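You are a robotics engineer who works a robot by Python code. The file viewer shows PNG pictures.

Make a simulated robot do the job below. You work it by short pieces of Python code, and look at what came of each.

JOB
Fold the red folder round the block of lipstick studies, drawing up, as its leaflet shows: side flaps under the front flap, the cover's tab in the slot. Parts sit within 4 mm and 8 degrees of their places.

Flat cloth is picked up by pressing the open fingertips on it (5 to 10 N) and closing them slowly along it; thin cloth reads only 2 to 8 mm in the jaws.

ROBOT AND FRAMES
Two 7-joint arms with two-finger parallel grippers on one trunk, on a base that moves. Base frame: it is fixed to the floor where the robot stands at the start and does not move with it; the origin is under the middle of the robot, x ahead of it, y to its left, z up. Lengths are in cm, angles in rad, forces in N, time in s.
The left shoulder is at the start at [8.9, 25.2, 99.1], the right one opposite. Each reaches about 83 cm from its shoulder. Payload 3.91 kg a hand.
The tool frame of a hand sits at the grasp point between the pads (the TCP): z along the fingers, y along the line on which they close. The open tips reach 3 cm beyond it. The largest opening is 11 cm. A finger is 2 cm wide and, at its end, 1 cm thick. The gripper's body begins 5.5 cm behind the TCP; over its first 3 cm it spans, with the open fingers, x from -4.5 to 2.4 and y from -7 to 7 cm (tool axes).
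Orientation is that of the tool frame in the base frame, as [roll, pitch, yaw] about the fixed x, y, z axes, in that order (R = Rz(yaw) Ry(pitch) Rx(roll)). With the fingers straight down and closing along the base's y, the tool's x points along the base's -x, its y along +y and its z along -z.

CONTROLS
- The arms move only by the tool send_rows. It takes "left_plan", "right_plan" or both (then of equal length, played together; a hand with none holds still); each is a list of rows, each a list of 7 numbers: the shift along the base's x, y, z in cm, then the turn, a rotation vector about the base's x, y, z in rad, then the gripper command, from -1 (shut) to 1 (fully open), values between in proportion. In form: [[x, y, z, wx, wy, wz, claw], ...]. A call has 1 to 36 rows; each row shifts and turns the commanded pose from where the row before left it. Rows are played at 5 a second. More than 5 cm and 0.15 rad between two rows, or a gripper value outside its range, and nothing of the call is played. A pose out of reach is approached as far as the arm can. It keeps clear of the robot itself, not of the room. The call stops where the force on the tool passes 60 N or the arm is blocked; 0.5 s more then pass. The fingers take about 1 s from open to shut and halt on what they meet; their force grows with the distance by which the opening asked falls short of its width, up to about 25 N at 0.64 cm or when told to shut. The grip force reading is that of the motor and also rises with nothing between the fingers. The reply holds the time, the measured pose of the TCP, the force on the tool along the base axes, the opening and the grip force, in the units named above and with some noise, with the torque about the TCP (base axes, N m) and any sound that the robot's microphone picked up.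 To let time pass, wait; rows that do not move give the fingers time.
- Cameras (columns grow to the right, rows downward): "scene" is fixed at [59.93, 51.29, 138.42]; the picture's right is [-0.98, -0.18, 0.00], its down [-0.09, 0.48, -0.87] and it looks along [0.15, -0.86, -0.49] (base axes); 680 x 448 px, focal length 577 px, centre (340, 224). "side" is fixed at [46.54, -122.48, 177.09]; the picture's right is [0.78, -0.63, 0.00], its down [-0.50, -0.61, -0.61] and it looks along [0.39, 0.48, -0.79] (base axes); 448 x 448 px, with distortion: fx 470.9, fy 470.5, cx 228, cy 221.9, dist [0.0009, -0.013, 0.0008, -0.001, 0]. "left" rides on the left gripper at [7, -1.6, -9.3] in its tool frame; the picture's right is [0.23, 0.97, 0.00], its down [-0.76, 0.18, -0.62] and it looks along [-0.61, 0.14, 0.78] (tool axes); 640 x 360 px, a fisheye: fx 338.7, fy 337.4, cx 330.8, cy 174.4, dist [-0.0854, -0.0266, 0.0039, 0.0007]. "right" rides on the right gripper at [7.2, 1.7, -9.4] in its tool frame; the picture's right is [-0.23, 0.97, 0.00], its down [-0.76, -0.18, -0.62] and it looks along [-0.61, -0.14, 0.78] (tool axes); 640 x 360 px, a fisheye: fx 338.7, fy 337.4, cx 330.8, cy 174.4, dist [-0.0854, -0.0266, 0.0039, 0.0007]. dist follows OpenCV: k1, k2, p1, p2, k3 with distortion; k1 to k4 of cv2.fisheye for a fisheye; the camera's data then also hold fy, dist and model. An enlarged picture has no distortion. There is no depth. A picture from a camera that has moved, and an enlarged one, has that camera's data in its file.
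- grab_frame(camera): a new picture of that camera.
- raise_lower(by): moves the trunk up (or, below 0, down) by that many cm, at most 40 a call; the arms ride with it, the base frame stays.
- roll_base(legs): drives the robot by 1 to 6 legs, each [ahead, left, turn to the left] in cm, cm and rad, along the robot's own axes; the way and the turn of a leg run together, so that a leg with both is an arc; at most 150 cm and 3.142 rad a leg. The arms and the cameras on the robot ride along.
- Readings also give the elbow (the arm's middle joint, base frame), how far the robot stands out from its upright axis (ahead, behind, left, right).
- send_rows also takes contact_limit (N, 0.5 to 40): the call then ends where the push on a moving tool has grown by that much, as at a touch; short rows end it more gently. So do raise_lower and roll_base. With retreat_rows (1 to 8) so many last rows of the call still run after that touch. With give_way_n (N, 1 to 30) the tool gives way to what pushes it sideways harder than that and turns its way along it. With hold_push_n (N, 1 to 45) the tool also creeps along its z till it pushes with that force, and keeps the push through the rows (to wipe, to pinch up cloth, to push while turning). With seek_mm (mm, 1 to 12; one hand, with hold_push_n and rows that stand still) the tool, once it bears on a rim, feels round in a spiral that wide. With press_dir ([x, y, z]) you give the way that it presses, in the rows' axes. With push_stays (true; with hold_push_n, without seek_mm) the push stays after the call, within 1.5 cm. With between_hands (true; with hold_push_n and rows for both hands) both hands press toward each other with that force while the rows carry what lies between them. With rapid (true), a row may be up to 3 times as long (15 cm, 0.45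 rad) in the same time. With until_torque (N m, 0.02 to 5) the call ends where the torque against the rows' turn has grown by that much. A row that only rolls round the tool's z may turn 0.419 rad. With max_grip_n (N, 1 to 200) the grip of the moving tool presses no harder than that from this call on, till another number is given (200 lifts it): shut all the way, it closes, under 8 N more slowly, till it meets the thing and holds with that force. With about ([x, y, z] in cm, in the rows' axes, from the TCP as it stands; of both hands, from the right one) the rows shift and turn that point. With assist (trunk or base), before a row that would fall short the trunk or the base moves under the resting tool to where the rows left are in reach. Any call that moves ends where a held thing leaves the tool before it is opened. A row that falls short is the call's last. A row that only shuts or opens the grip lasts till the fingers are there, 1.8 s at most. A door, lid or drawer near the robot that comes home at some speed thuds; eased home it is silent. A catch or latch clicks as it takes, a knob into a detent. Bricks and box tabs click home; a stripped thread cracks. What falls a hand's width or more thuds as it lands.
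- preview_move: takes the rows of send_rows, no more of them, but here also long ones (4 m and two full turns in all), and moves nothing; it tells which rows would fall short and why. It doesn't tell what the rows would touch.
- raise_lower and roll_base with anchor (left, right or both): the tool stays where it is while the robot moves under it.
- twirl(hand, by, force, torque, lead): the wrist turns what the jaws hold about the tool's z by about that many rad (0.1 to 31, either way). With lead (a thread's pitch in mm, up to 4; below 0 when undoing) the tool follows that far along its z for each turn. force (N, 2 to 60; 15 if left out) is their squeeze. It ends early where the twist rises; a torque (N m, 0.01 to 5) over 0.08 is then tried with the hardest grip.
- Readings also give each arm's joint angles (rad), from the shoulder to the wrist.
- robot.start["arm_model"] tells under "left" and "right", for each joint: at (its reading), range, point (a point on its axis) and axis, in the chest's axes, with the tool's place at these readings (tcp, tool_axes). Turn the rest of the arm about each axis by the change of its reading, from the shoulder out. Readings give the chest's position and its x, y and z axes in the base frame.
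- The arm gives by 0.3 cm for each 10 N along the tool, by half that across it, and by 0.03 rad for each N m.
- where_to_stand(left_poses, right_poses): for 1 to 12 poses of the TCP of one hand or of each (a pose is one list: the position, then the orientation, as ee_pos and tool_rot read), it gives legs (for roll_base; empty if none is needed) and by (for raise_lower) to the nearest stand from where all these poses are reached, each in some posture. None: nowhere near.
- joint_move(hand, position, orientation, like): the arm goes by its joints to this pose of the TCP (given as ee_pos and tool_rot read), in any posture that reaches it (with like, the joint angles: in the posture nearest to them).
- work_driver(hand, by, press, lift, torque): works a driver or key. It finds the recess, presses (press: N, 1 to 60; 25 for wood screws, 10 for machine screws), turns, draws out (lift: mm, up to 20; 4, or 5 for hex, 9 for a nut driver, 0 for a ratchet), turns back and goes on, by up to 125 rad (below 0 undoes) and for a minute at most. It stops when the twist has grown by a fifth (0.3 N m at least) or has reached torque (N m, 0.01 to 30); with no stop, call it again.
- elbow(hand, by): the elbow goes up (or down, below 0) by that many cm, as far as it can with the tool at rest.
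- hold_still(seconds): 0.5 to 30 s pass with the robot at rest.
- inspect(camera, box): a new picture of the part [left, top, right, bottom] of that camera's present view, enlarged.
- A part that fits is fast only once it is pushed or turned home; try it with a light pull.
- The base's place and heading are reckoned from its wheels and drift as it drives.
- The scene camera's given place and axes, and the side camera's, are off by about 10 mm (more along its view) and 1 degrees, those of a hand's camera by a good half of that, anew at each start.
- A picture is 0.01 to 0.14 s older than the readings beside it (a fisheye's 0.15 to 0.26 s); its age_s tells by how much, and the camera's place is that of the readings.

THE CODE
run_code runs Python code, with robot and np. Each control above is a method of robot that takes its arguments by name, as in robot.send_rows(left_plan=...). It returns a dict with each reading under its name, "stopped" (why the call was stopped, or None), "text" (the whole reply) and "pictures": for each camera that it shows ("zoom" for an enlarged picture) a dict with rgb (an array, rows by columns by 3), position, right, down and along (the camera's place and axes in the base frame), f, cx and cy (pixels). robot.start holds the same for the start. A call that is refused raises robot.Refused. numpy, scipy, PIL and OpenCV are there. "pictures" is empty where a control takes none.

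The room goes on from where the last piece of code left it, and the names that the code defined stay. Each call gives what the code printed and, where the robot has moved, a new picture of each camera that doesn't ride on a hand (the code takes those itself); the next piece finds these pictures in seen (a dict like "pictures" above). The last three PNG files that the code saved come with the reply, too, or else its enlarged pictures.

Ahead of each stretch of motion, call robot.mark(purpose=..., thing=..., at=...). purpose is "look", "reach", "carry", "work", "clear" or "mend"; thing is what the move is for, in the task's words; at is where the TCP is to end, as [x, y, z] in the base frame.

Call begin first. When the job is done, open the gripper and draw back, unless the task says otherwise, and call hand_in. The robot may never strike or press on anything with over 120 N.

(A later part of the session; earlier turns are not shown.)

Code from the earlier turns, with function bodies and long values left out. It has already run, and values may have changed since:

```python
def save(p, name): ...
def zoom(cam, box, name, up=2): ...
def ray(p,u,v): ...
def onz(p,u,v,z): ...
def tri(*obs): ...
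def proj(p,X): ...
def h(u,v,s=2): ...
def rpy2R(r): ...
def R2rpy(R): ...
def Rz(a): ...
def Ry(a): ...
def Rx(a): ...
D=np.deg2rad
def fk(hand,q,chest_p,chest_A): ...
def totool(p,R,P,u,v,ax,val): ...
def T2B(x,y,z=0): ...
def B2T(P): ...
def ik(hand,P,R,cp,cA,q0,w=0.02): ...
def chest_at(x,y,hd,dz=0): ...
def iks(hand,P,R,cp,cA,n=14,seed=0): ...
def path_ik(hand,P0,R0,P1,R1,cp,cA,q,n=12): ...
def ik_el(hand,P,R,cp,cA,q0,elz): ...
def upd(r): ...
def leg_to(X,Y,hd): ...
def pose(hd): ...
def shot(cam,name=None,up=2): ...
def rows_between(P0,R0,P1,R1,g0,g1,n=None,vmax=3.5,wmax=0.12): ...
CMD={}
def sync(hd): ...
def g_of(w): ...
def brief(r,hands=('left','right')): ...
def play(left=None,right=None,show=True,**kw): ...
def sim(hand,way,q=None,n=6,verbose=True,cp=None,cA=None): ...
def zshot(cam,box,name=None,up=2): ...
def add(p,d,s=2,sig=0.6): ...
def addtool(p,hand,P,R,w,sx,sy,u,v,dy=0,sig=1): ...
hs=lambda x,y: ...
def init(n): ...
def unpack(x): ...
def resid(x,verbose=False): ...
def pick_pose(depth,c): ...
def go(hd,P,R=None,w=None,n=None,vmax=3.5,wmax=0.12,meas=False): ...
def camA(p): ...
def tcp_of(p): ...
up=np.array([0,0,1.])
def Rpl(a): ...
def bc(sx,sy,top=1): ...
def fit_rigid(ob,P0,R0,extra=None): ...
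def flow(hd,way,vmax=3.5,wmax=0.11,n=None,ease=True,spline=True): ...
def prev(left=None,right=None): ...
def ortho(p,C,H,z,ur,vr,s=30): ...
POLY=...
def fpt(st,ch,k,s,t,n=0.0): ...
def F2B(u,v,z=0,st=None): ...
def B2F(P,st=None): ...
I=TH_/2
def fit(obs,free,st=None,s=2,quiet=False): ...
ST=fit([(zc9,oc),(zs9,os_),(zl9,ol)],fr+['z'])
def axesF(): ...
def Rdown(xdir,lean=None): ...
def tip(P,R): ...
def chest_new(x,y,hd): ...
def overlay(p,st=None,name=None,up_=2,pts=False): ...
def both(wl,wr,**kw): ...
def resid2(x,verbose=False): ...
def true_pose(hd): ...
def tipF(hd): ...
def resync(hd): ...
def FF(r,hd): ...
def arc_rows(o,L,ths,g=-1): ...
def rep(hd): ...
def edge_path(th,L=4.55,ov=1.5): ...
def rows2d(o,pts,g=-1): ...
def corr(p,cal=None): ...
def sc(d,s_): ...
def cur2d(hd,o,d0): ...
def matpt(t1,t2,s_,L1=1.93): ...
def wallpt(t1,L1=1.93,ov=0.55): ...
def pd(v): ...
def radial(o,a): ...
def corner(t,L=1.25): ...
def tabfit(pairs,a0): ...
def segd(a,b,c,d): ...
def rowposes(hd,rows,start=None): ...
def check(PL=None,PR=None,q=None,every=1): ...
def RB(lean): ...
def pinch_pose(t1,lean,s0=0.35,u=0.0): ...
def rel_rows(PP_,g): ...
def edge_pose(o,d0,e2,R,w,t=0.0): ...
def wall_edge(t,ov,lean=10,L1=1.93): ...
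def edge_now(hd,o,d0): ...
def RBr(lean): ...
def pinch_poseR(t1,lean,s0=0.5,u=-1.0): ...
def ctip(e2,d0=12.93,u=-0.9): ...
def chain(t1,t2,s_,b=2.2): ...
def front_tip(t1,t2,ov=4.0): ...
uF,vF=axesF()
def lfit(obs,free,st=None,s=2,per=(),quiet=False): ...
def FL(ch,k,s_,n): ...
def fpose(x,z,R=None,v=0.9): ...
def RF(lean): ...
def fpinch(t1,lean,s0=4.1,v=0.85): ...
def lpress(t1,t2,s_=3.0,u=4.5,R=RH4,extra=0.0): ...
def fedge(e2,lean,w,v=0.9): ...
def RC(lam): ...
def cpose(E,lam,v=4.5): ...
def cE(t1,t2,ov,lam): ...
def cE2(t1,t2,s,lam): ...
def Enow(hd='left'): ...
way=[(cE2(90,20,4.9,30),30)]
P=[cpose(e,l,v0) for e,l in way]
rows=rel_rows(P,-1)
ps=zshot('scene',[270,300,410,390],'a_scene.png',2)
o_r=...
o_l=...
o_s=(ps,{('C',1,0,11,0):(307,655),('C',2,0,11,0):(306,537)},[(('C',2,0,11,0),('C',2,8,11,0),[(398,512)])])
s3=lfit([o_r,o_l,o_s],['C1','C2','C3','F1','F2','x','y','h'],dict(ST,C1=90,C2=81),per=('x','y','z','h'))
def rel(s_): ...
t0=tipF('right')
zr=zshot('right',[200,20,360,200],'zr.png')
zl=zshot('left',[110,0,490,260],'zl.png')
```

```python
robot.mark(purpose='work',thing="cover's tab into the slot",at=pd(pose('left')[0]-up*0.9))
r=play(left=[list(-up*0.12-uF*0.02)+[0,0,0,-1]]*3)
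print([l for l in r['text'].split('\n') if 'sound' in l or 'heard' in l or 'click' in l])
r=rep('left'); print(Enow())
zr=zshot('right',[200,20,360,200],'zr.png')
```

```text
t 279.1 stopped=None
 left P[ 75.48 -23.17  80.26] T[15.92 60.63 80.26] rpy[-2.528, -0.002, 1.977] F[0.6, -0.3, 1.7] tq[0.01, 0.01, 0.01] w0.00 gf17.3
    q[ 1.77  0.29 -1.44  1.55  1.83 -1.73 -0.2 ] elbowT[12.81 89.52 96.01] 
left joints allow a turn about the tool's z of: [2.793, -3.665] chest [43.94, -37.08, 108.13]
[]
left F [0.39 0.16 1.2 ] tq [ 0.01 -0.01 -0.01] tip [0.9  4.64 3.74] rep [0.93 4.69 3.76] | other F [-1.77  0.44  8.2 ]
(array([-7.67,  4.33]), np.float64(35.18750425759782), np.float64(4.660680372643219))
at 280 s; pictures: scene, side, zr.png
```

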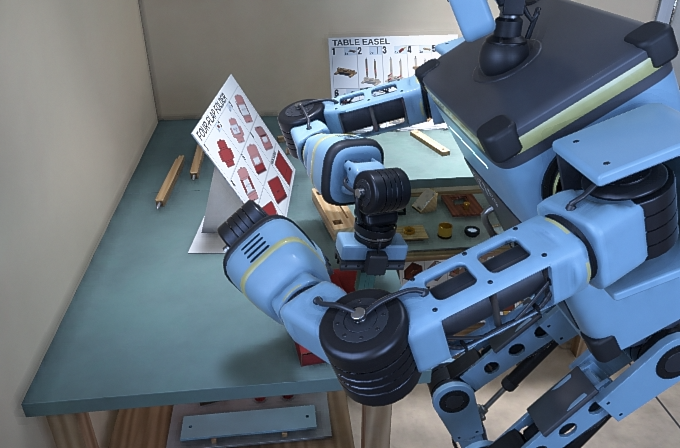

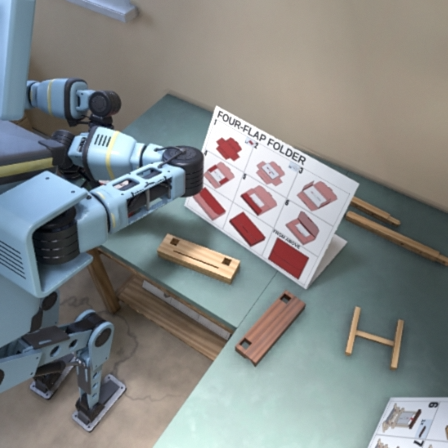

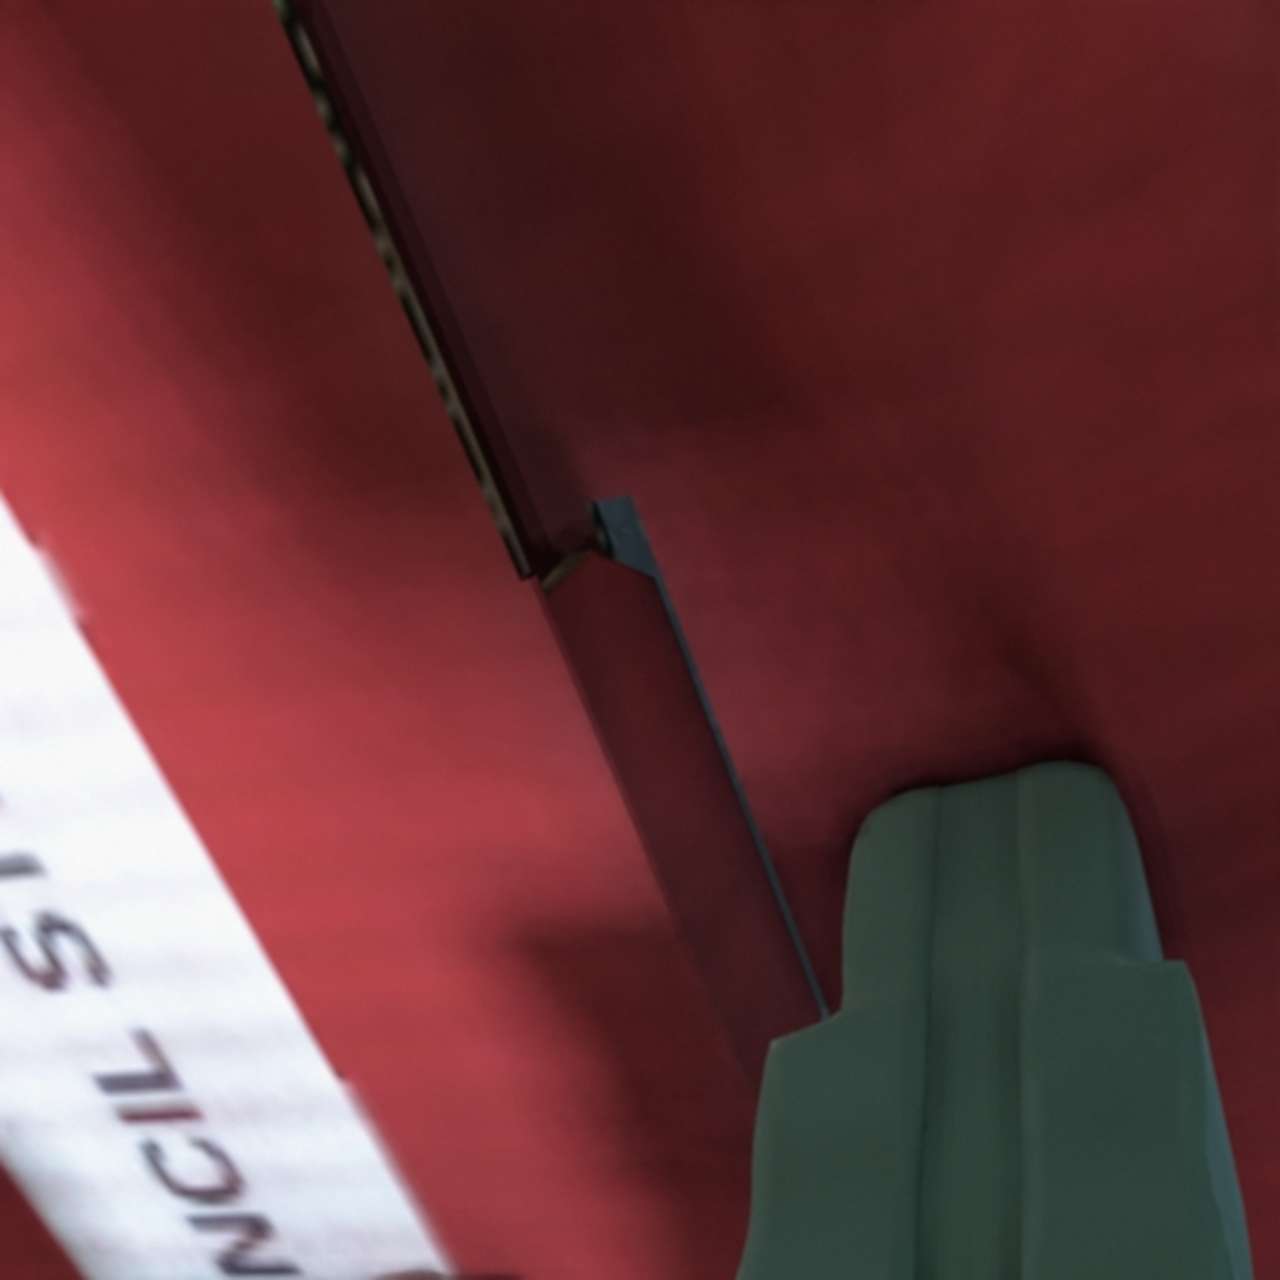

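```python
def snd(r): 
    print('sound:',[ (k,r[k]) for k in r if 'sound' in k.lower() or 'hear' in k.lower()],[l for l in r['text'].split('\n') if any(w in l.lower() for w in('sound','hear','click','thud','crack'))])
r=play(left=[list(-up*0.11)+[0,0,0,-1]]*5,right=[list(uF*0.06)+[0,0,0,-1]]*5); snd(r)
print(FF(r,'left'),FF(r,'right'))
r=rep('left'); print(Enow(),tipF('right'))
zr=zshot('right',[200,20,360,200],'zr.png')
zl=zshot('left',[110,0,490,260],'zl.png')
```

```text
t 280.8 stopped=None
 left P[ 75.53 -23.12  79.7 ] T[15.98 60.66 79.7 ] rpy[-2.528, -0.002, 1.977] F[1.2, 0.9, 2.4] tq[0.0, 0.01, 0.03] w0.00 gf17.4
    q[ 1.77  0.29 -1.45  1.54  1.83 -1.73 -0.21] elbowT[12.79 89.72 95.99]
 right P[ 70.22 -29.53  79.34] T[ 9.03 56.08 79.34] rpy[-3.0, 0.004, -1.165] F[-2.8, -1.0, 8.7] tq[-0.07, 0.14, 0.03] w0.01 gf17.8
    q[ 1.86  0.27 -1.66  2.21  1.14 -1.63  0.3 ] elbowT[16.08 26.5  98.32] 
left joints allow a turn about the tool's z of: [2.793, -3.665]
right joints allow a turn about the tool's z of: [2.967, -3.491] chest [43.94, -37.08, 108.13]
sound: [] []
[1.46 0.35 2.4 ] [-2.97  0.19  8.7 ]
left F [ 0.68 -0.19  2.1 ] tq [-0.   -0.05  0.04] tip [1.04 4.64 3.3 ] rep [1.   4.71 3.21] | other F [-3.3  -0.32  8.  ]
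(array([-7.57,  3.83]), np.float64(35.17674977399053), np.float64(4.67388892241891)) [-4.35  1.03  2.4 ]
at 281 s; pictures: scene, side, zr.png, zl.png
```

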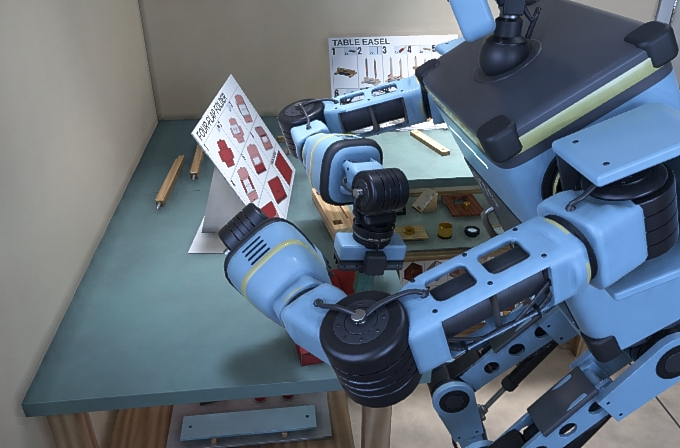

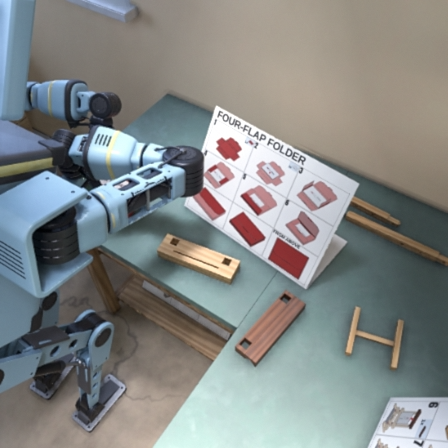

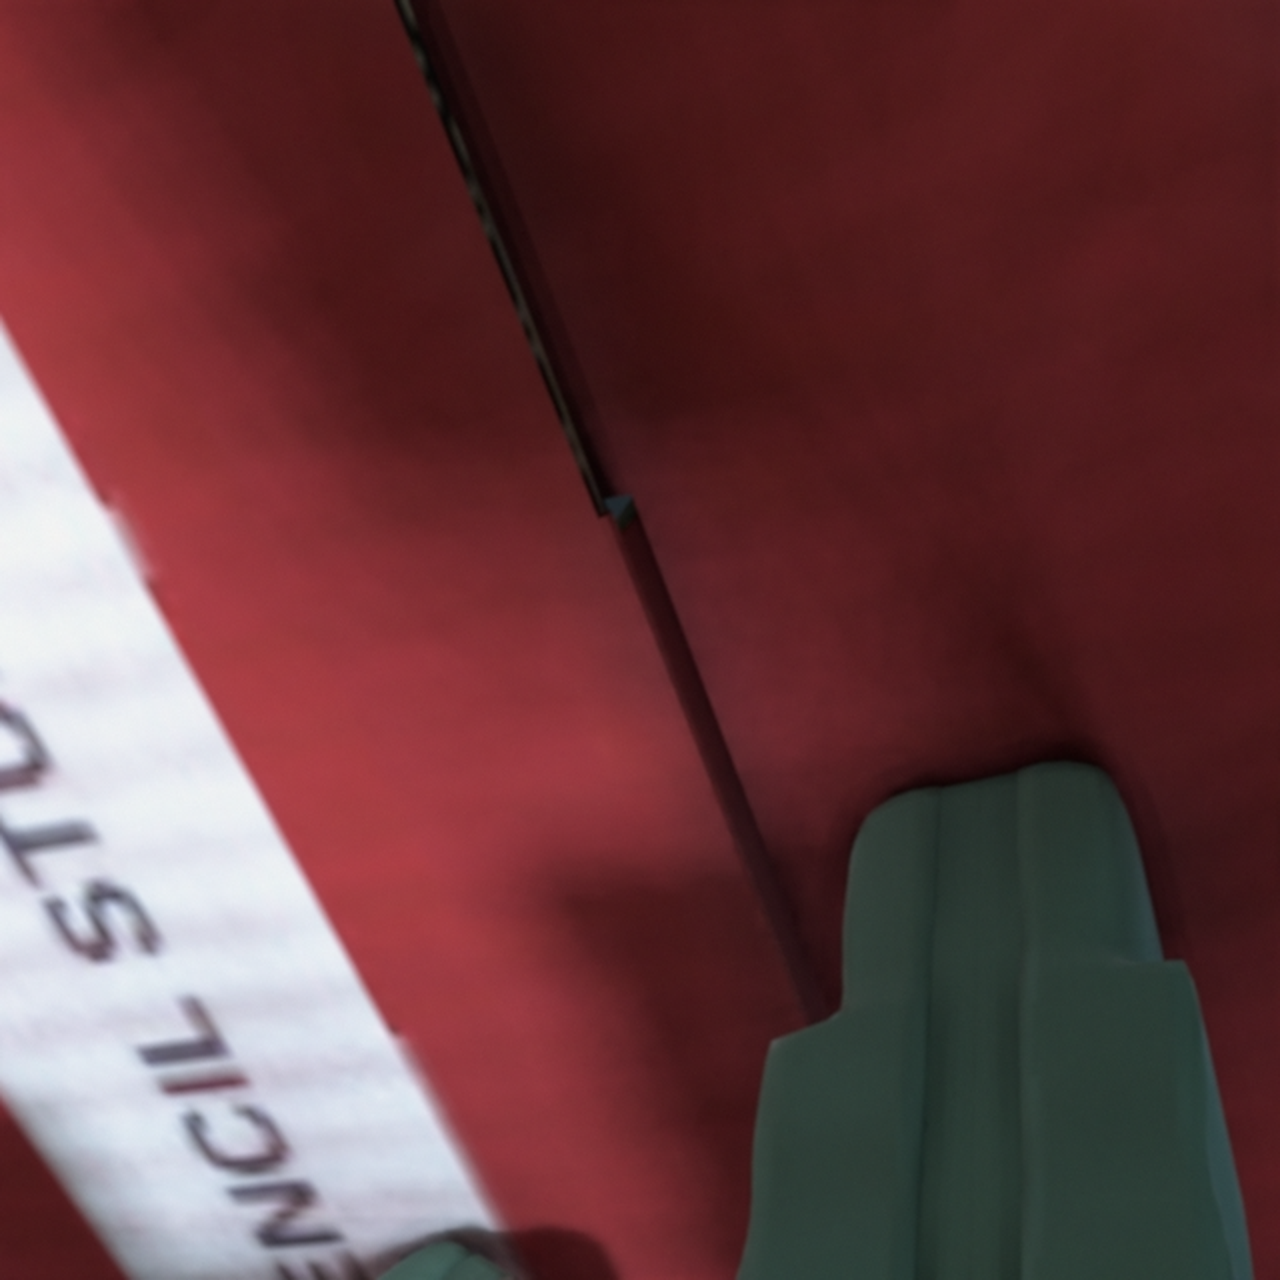

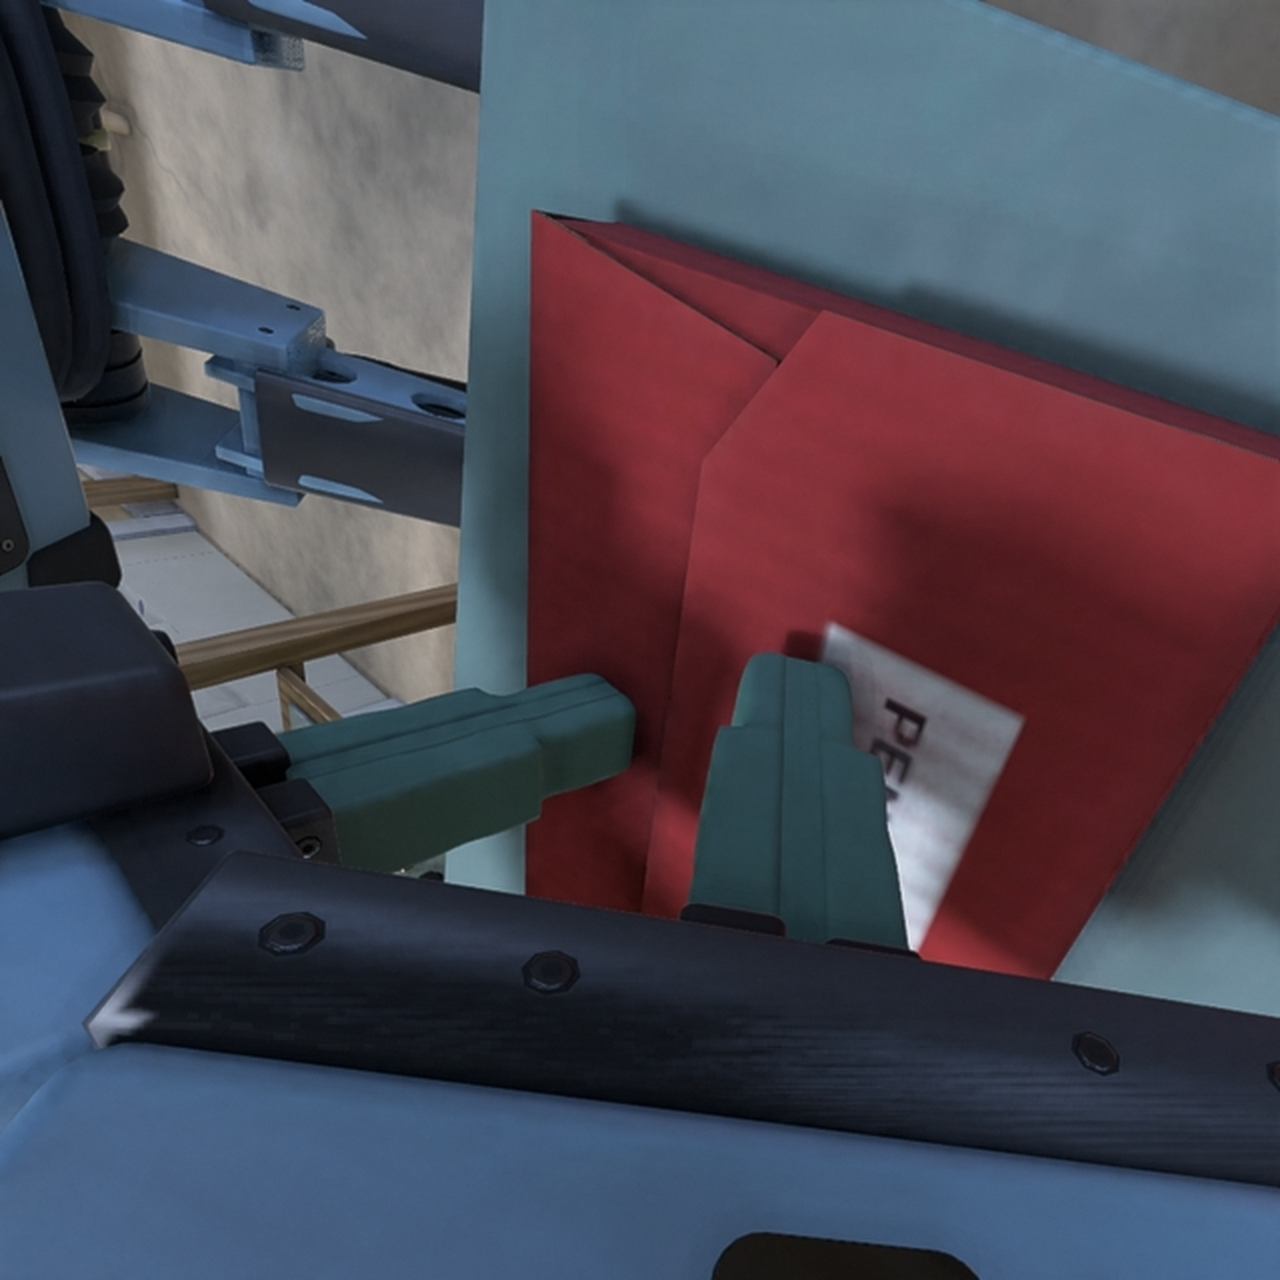

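```python
r=play(left=[[0,0,0,0,0,0,-1]]*6,hold_push_n=10,press_dir=[0,0,-1],push_stays=True); snd(r)
print(r['text'])
r=rep('left'); snd(r); print(Enow(),tipF('right'))
zr=zshot('right',[200,20,360,200],'zr.png')
zl=zshot('left',[110,0,490,260],'zl.png')
```

```text
t 282.6 stopped=None
 left P[ 75.57 -23.33  79.43] T[15.96 60.45 79.43] rpy[-2.527, 0.0, 1.975] F[-0.4, 0.5, 10.1] tq[-0.02, 0.09, 0.03] w0.00 gf17.4
    q[ 1.76  0.28 -1.45  1.54  1.82 -1.73 -0.21] elbowT[13.06 89.36 95.6 ] 
left joints allow a turn about the tool's z of: [2.793, -3.316]
heard: click chest [43.82, -36.93, 108.12]
sound: [('heard', 'click')] ['heard: click']
t: 282.6
left_ee_pos: [75.57, -23.33, 79.43]
left_tool_rot: [-2.527, 0.0, 1.975]
left_contact_force: [-0.4, 0.5, 10.1]
left_mean force: [0.62, 1.01, 6.84]
left_still pressing with: 10
left_wrist_torque: [-0.02, 0.09, 0.03]
left_gripper_width: 0.0
left_grasp_force: 17.4
left_joint angles: [1.763, 0.284, -1.447, 1.538, 1.824, -1.726, -0.213]
left_elbow: [64.34, 3.47, 95.6]
right_ee_pos: [70.23, -29.52, 79.34]
right_tool_rot: [-3.001, 0.003, -1.168]
right_contact_force: [-2.6, -1.0, 8.3]
right_mean force: [-2.44, -0.97, 7.89]
right_wrist_torque: [-0.06, 0.13, -0.01]
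right_gripper_width: 0.01
right_grasp_force: 17.8
right_joint angles: [1.864, 0.272, -1.663, 2.215, 1.138, -1.632, 0.298]
right_elbow: [85.62, -55.75, 98.32]
left joints allow a turn about the tool's z of: [2.793, -3.316]
trunk travel left (down, up): [-33.4, 18.0]
robot x, y, heading: [38.66, -38.95, 0.329]
stands out: [57.1, 31.0, 38.3, 37.9]
chest position: [43.82, -36.93, 108.12]
chest axes: [[0.8056, 0.2745, -0.5251], [-0.3226, 0.9465, 0.0], [0.497, 0.1694, 0.851]]
heard: click
left F [1.22 1.32 9.5 ] tq [0.01 0.06 0.03] tip [0.9  4.67 3.16] rep [0.96 4.5  2.94] | other F [-1.68 -0.36  7.9 ]
sound: [] []
(array([-7.66,  3.63]), np.float64(35.394510849262545), np.float64(4.585508323701195)) [-4.33  1.03  2.39]
at 283 s; pictures: scene, side, zr.png, zl.png
```

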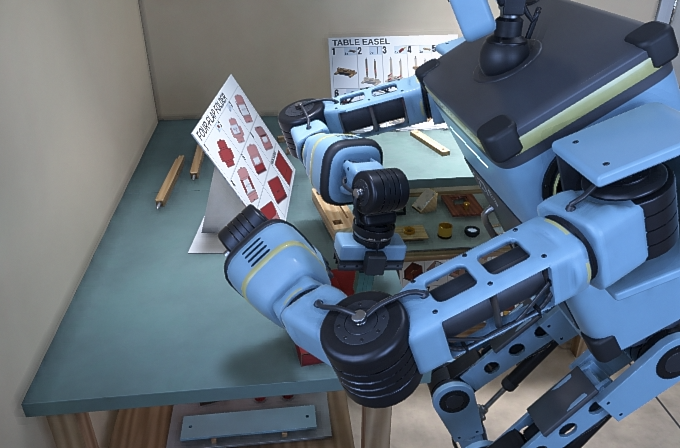

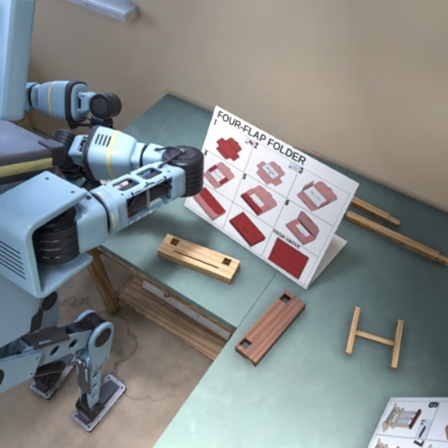

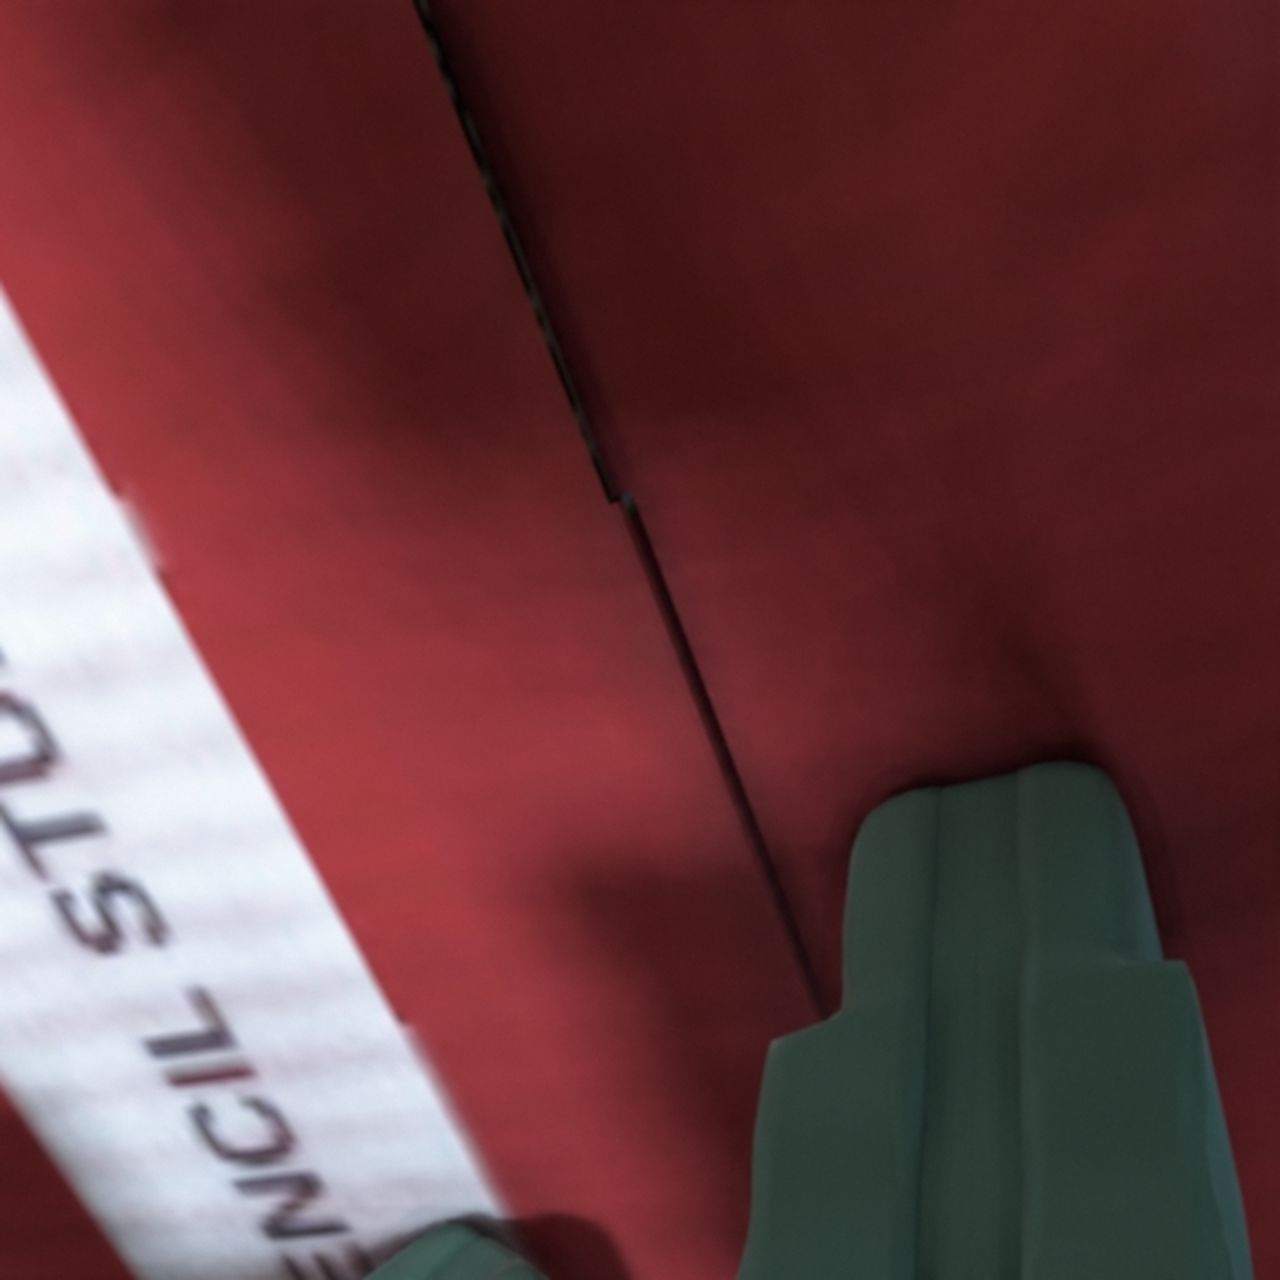

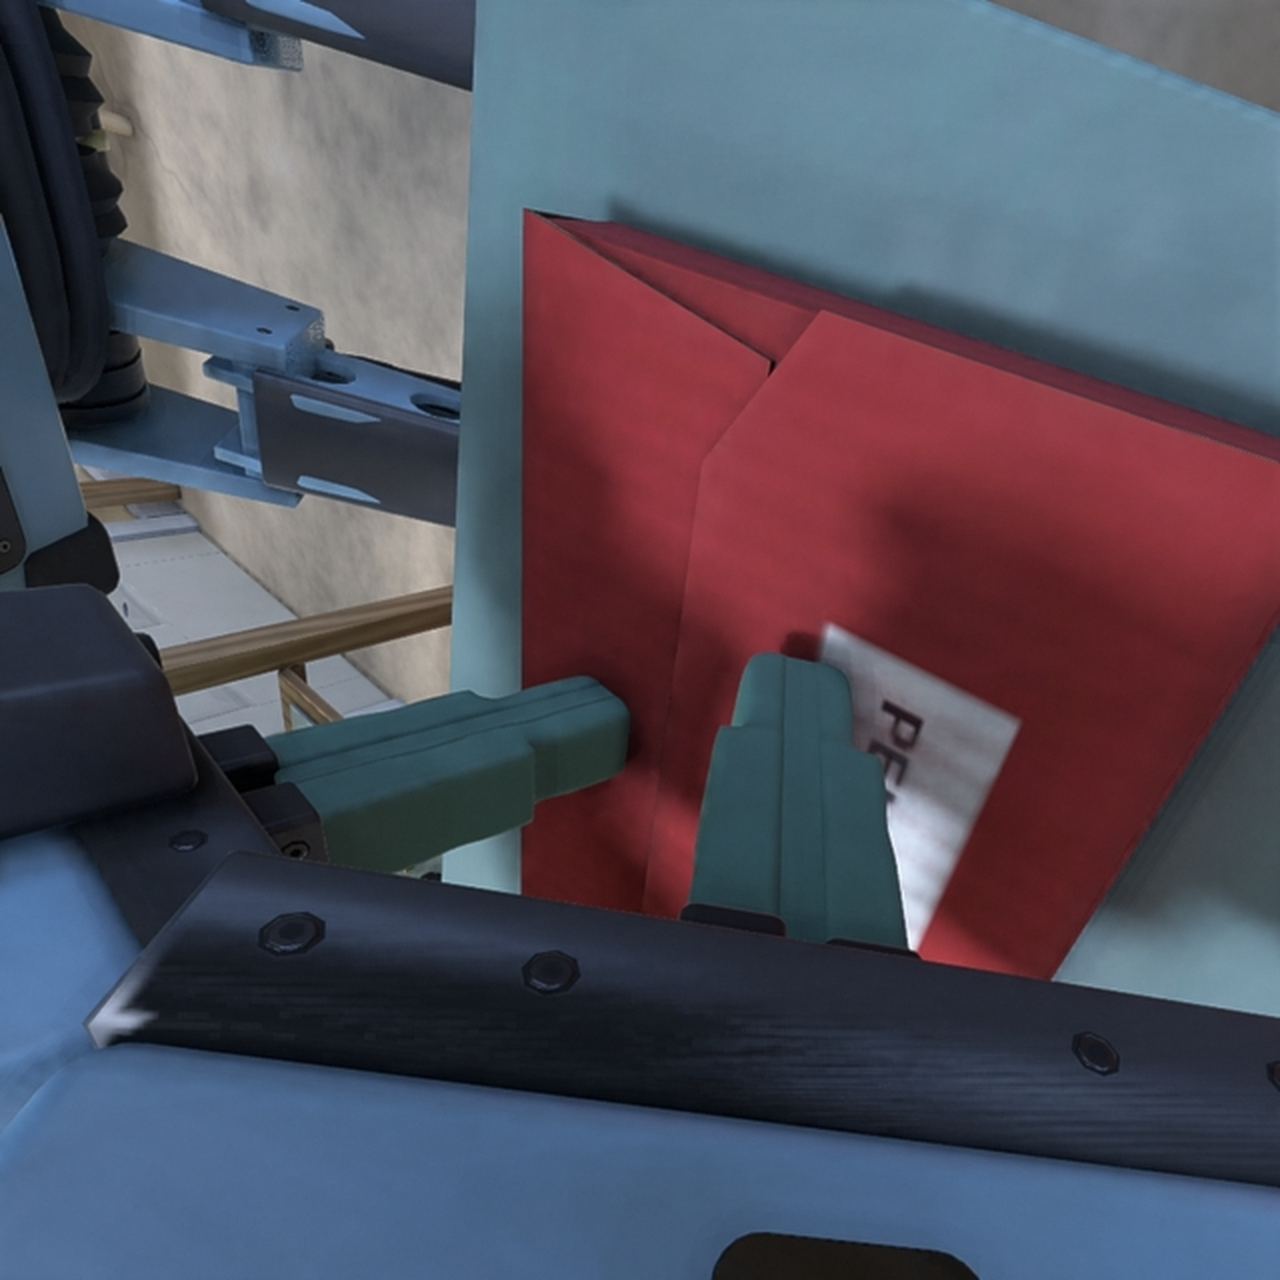

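```python
ST.update(C1=91,C2=89.5,C3=88,F1=89,F2=91)
def RW(l): return Rdown(-vF,[(vF,l)])
def wpose(vE,zE,l=8,u=-1.9):
    """finger's +v bottom edge at (vE,zE)"""
    R=RW(l); return (tip(F2B(u,vE-np.cos(D(l)),zE+np.sin(D(l))),R),R)
resync('right'); CMD['right'][0]=CMD['right'][0]-up*0.35
P0=CMD['right'][0].copy(); R0=CMD['right'][1].copy()
way=[(P0+up*1.6-vF*0.5,R0),(tip(F2B(-3.3,-7,5.0),RW(3)),RW(3)),wpose(-12.0,3.6),wpose(-12.4,0.5)]
rows=flow('right',way,vmax=3.0)
PP_=rowposes('right',rows); check(None,PP_,every=3); print(prev(right=rows))
print(np.array([B2F(p+3*R_[:,2]) for p,R_ in PP_]).round(2))
```

```text
0 wrists 21.9 forearms 21.6 bodies 12.5 L fore-R hand 20.5 R fore-L hand 19.9 {'left': (0, 9), 'right': (np.float64(0.0), np.float64(0.29))} elbL [13. 89. 96.] elbR [16. 26. 99.] wrR [ 6. 56. 99.]
3 wrists 20.9 forearms 20.9 bodies 14.4 L fore-R hand 20.1 R fore-L hand 20.2 {'left': (0, 9), 'right': (np.float64(0.0), np.float64(0.26))} elbL [13. 89. 96.] elbR [ 15.  20. 101.] wrR [ 10.  51. 101.]
6 wrists 21.8 forearms 21.8 bodies 18.4 L fore-R hand 21.7 R fore-L hand 21.1 {'left': (0, 9), 'right': (np.float64(0.0), np.float64(0.26))} elbL [13. 89. 96.] elbR [ 12.  15. 101.] wrR [13. 46. 99.]
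8 wrists 21.7 forearms 21.7 bodies 18.4 L fore-R hand 21.7 R fore-L hand 20.2 {'left': (0, 9), 'right': (np.float64(0.0), np.float64(0.28))} elbL [13. 89. 96.] elbR [ 12.  15. 100.] wrR [13. 45. 96.]
every row is in reach
[[ -4.34   0.8    3.06]
 [ -4.33  -0.14   4.02]
 [ -4.03  -2.6    4.63]
 [ -3.54  -5.56   4.95]
 [ -2.99  -8.35   4.94]
 [ -2.23 -11.41   4.47]
 [ -1.9  -13.05   3.6 ]
 [ -1.9  -13.35   1.76]
 [ -1.9  -13.39   0.64]]
at 283 s; pictures: scene, side
```

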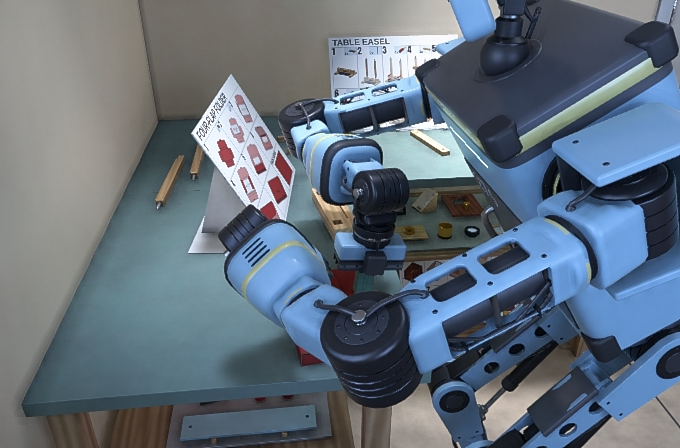

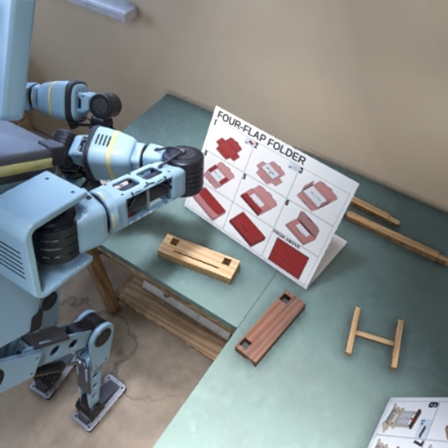

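```python
way=[(P0+up*1.5-vF*0.6-uF*0.1,R0),(tip(F2B(-4.4,-7.0,4.8),R0),R0),wpose(-12.0,3.6,6,-2.6),wpose(-12.4,0.5)]
rows=flow('right',way,vmax=3.0)
PP_=rowposes('right',rows); check(None,PP_,every=2); print(prev(right=rows))
robot.mark(purpose='reach',thing="folder's right side wall",at=pd(way[-1][0]))
r=play(right=rows); snd(r)
r=rep('right')
zr=zshot('right',[140,0,520,260],'zr.png'); overlay(zr,ST,'zr2.png')
ps=zshot('scene',[270,250,410,390],'a_scene.png',2)
```

```text
0 wrists 21.9 forearms 21.6 bodies 12.6 L fore-R hand 20.6 R fore-L hand 19.9 {'left': (0, 9), 'right': (np.float64(0.0), np.float64(0.28))} elbL [13. 89. 96.] elbR [16. 26. 99.] wrR [ 6. 56. 99.]
2 wrists 23.4 forearms 23.4 bodies 14.6 L fore-R hand 21.8 R fore-L hand 21.9 {'left': (0, 9), 'right': (np.float64(0.0), np.float64(0.18))} elbL [13. 89. 96.] elbR [ 15.  22. 100.] wrR [  6.  52. 100.]
4 wrists 24.6 forearms 24.6 bodies 17.5 L fore-R hand 23.4 R fore-L hand 23.5 {'left': (0, 9), 'right': (np.float64(0.0), np.float64(0.12))} elbL [13. 89. 96.] elbR [ 13.  17. 101.] wrR [  8.  47. 101.]
6 wrists 22.7 forearms 22.7 bodies 19.0 L fore-R hand 22.6 R fore-L hand 22.0 {'left': (0, 9), 'right': (np.float64(0.0), np.float64(0.23))} elbL [13. 89. 96.] elbR [ 12.  14. 102.] wrR [12. 45. 99.]
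8 wrists 21.7 forearms 21.7 bodies 18.4 L fore-R hand 21.7 R fore-L hand 20.2 {'left': (0, 9), 'right': (np.float64(0.0), np.float64(0.28))} elbL [13. 89. 96.] elbR [ 12.  15. 100.] wrR [13. 45. 96.]
every row is in reach
t 285.9 stopped=None
 right P[ 78.29 -41.13  77.71] T[13.35 42.63 77.71] rpy[3.141, -0.144, -1.159] F[-0.3, -0.5, 0.2] tq[0.02, -0.01, 0.0] w0.01 gf17.5
    q[ 1.89  0.65 -1.69  2.23  1.25 -1.63 -0.05] elbowT[ 12.23  14.6  100.14] 
right joints allow a turn about the tool's z of: [3.142, -2.967] chest [43.85, -37.05, 108.22]
sound: [] []
right F [-0.34 -0.29  0.3 ] tq [-0.02  0.03  0.  ] tip [ -1.82 -13.37   0.87] rep [ -1.88 -13.36   0.7 ] | other F [-0.48  0.64  9.7 ]
at 286 s; pictures: scene, side, zr.png, zr2.png, a_scene.png
```

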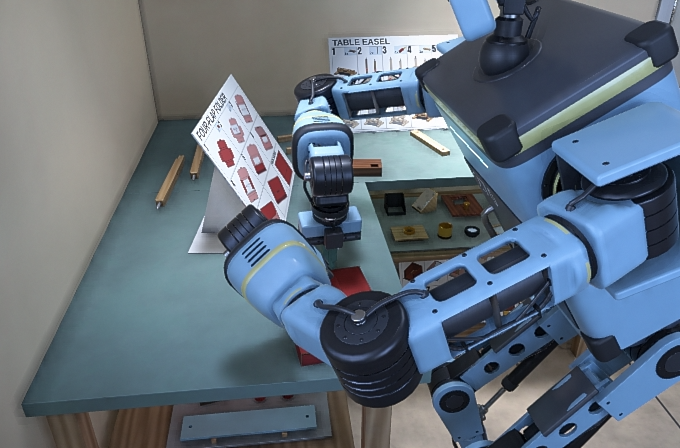

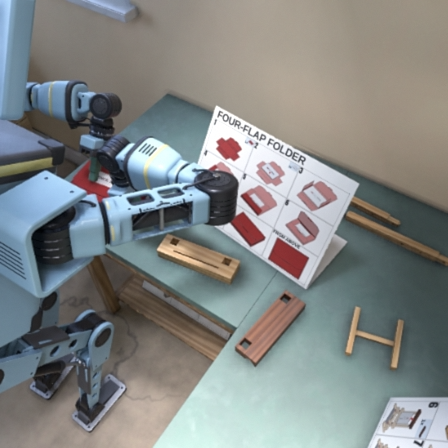

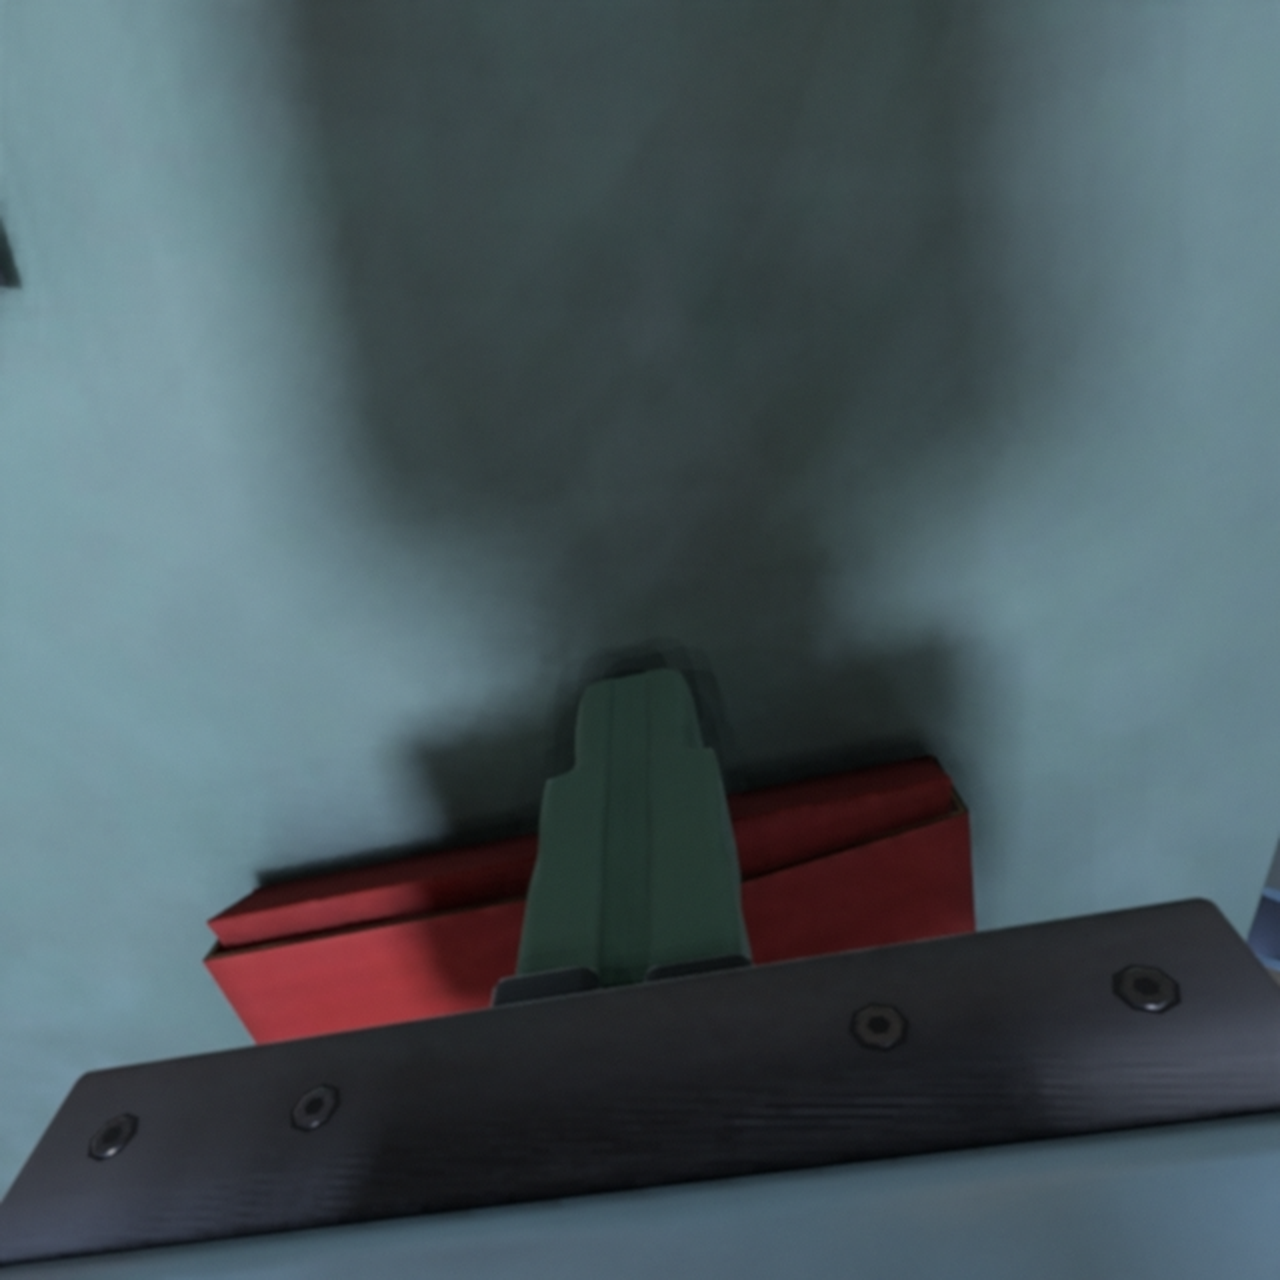

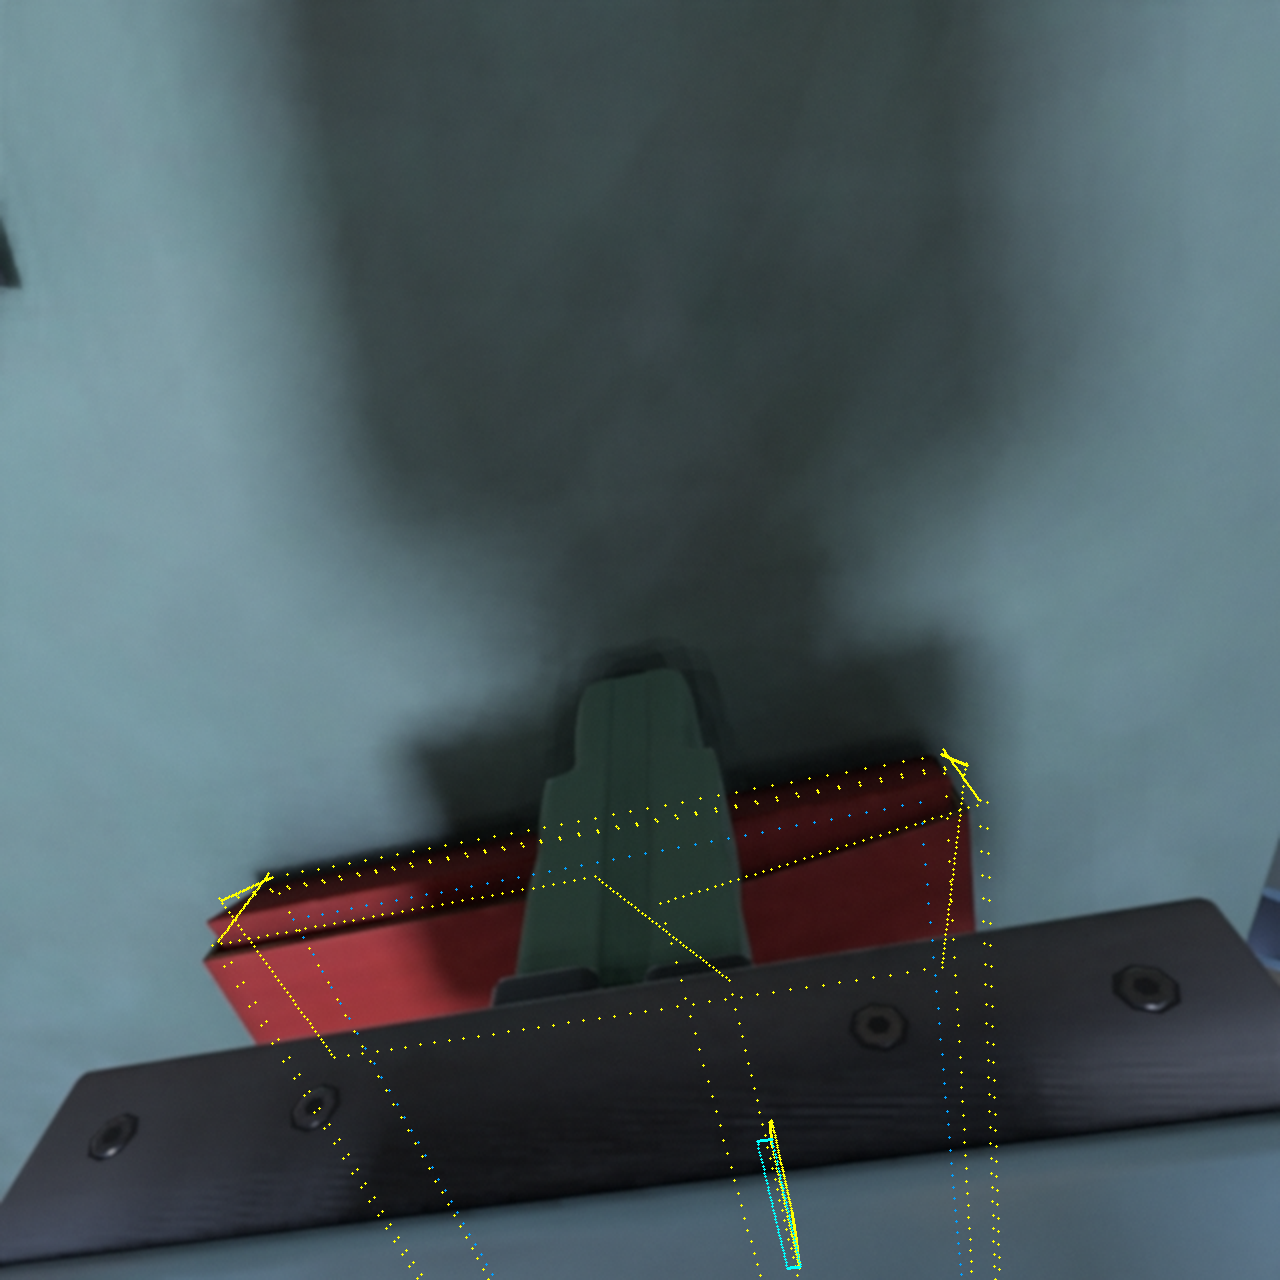

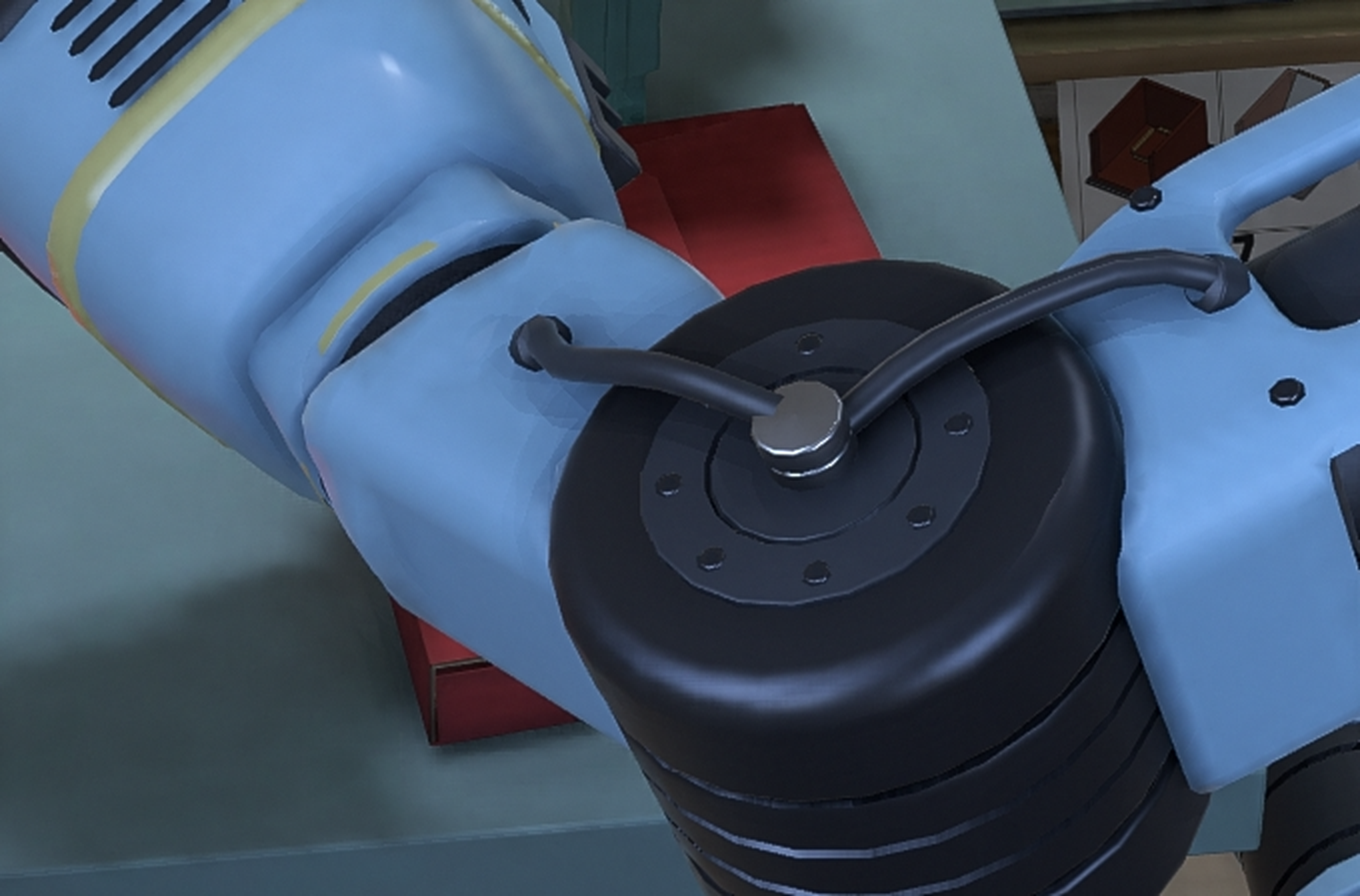

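```python
za=zshot('right',[150,190,250,290],'za.png'); zb=zshot('right',[400,150,500,250],'zb.png')
print(POLY['R'])
```

```text
[[(0, 7.62), (1.93, 7.62), (1.93, -7.62), (0, -7.62)], [(0, 7.58), (4.55, 6.85), (4.55, -6.85), (0, -7.58)]]
at 286 s; pictures: za.png, zb.png
```

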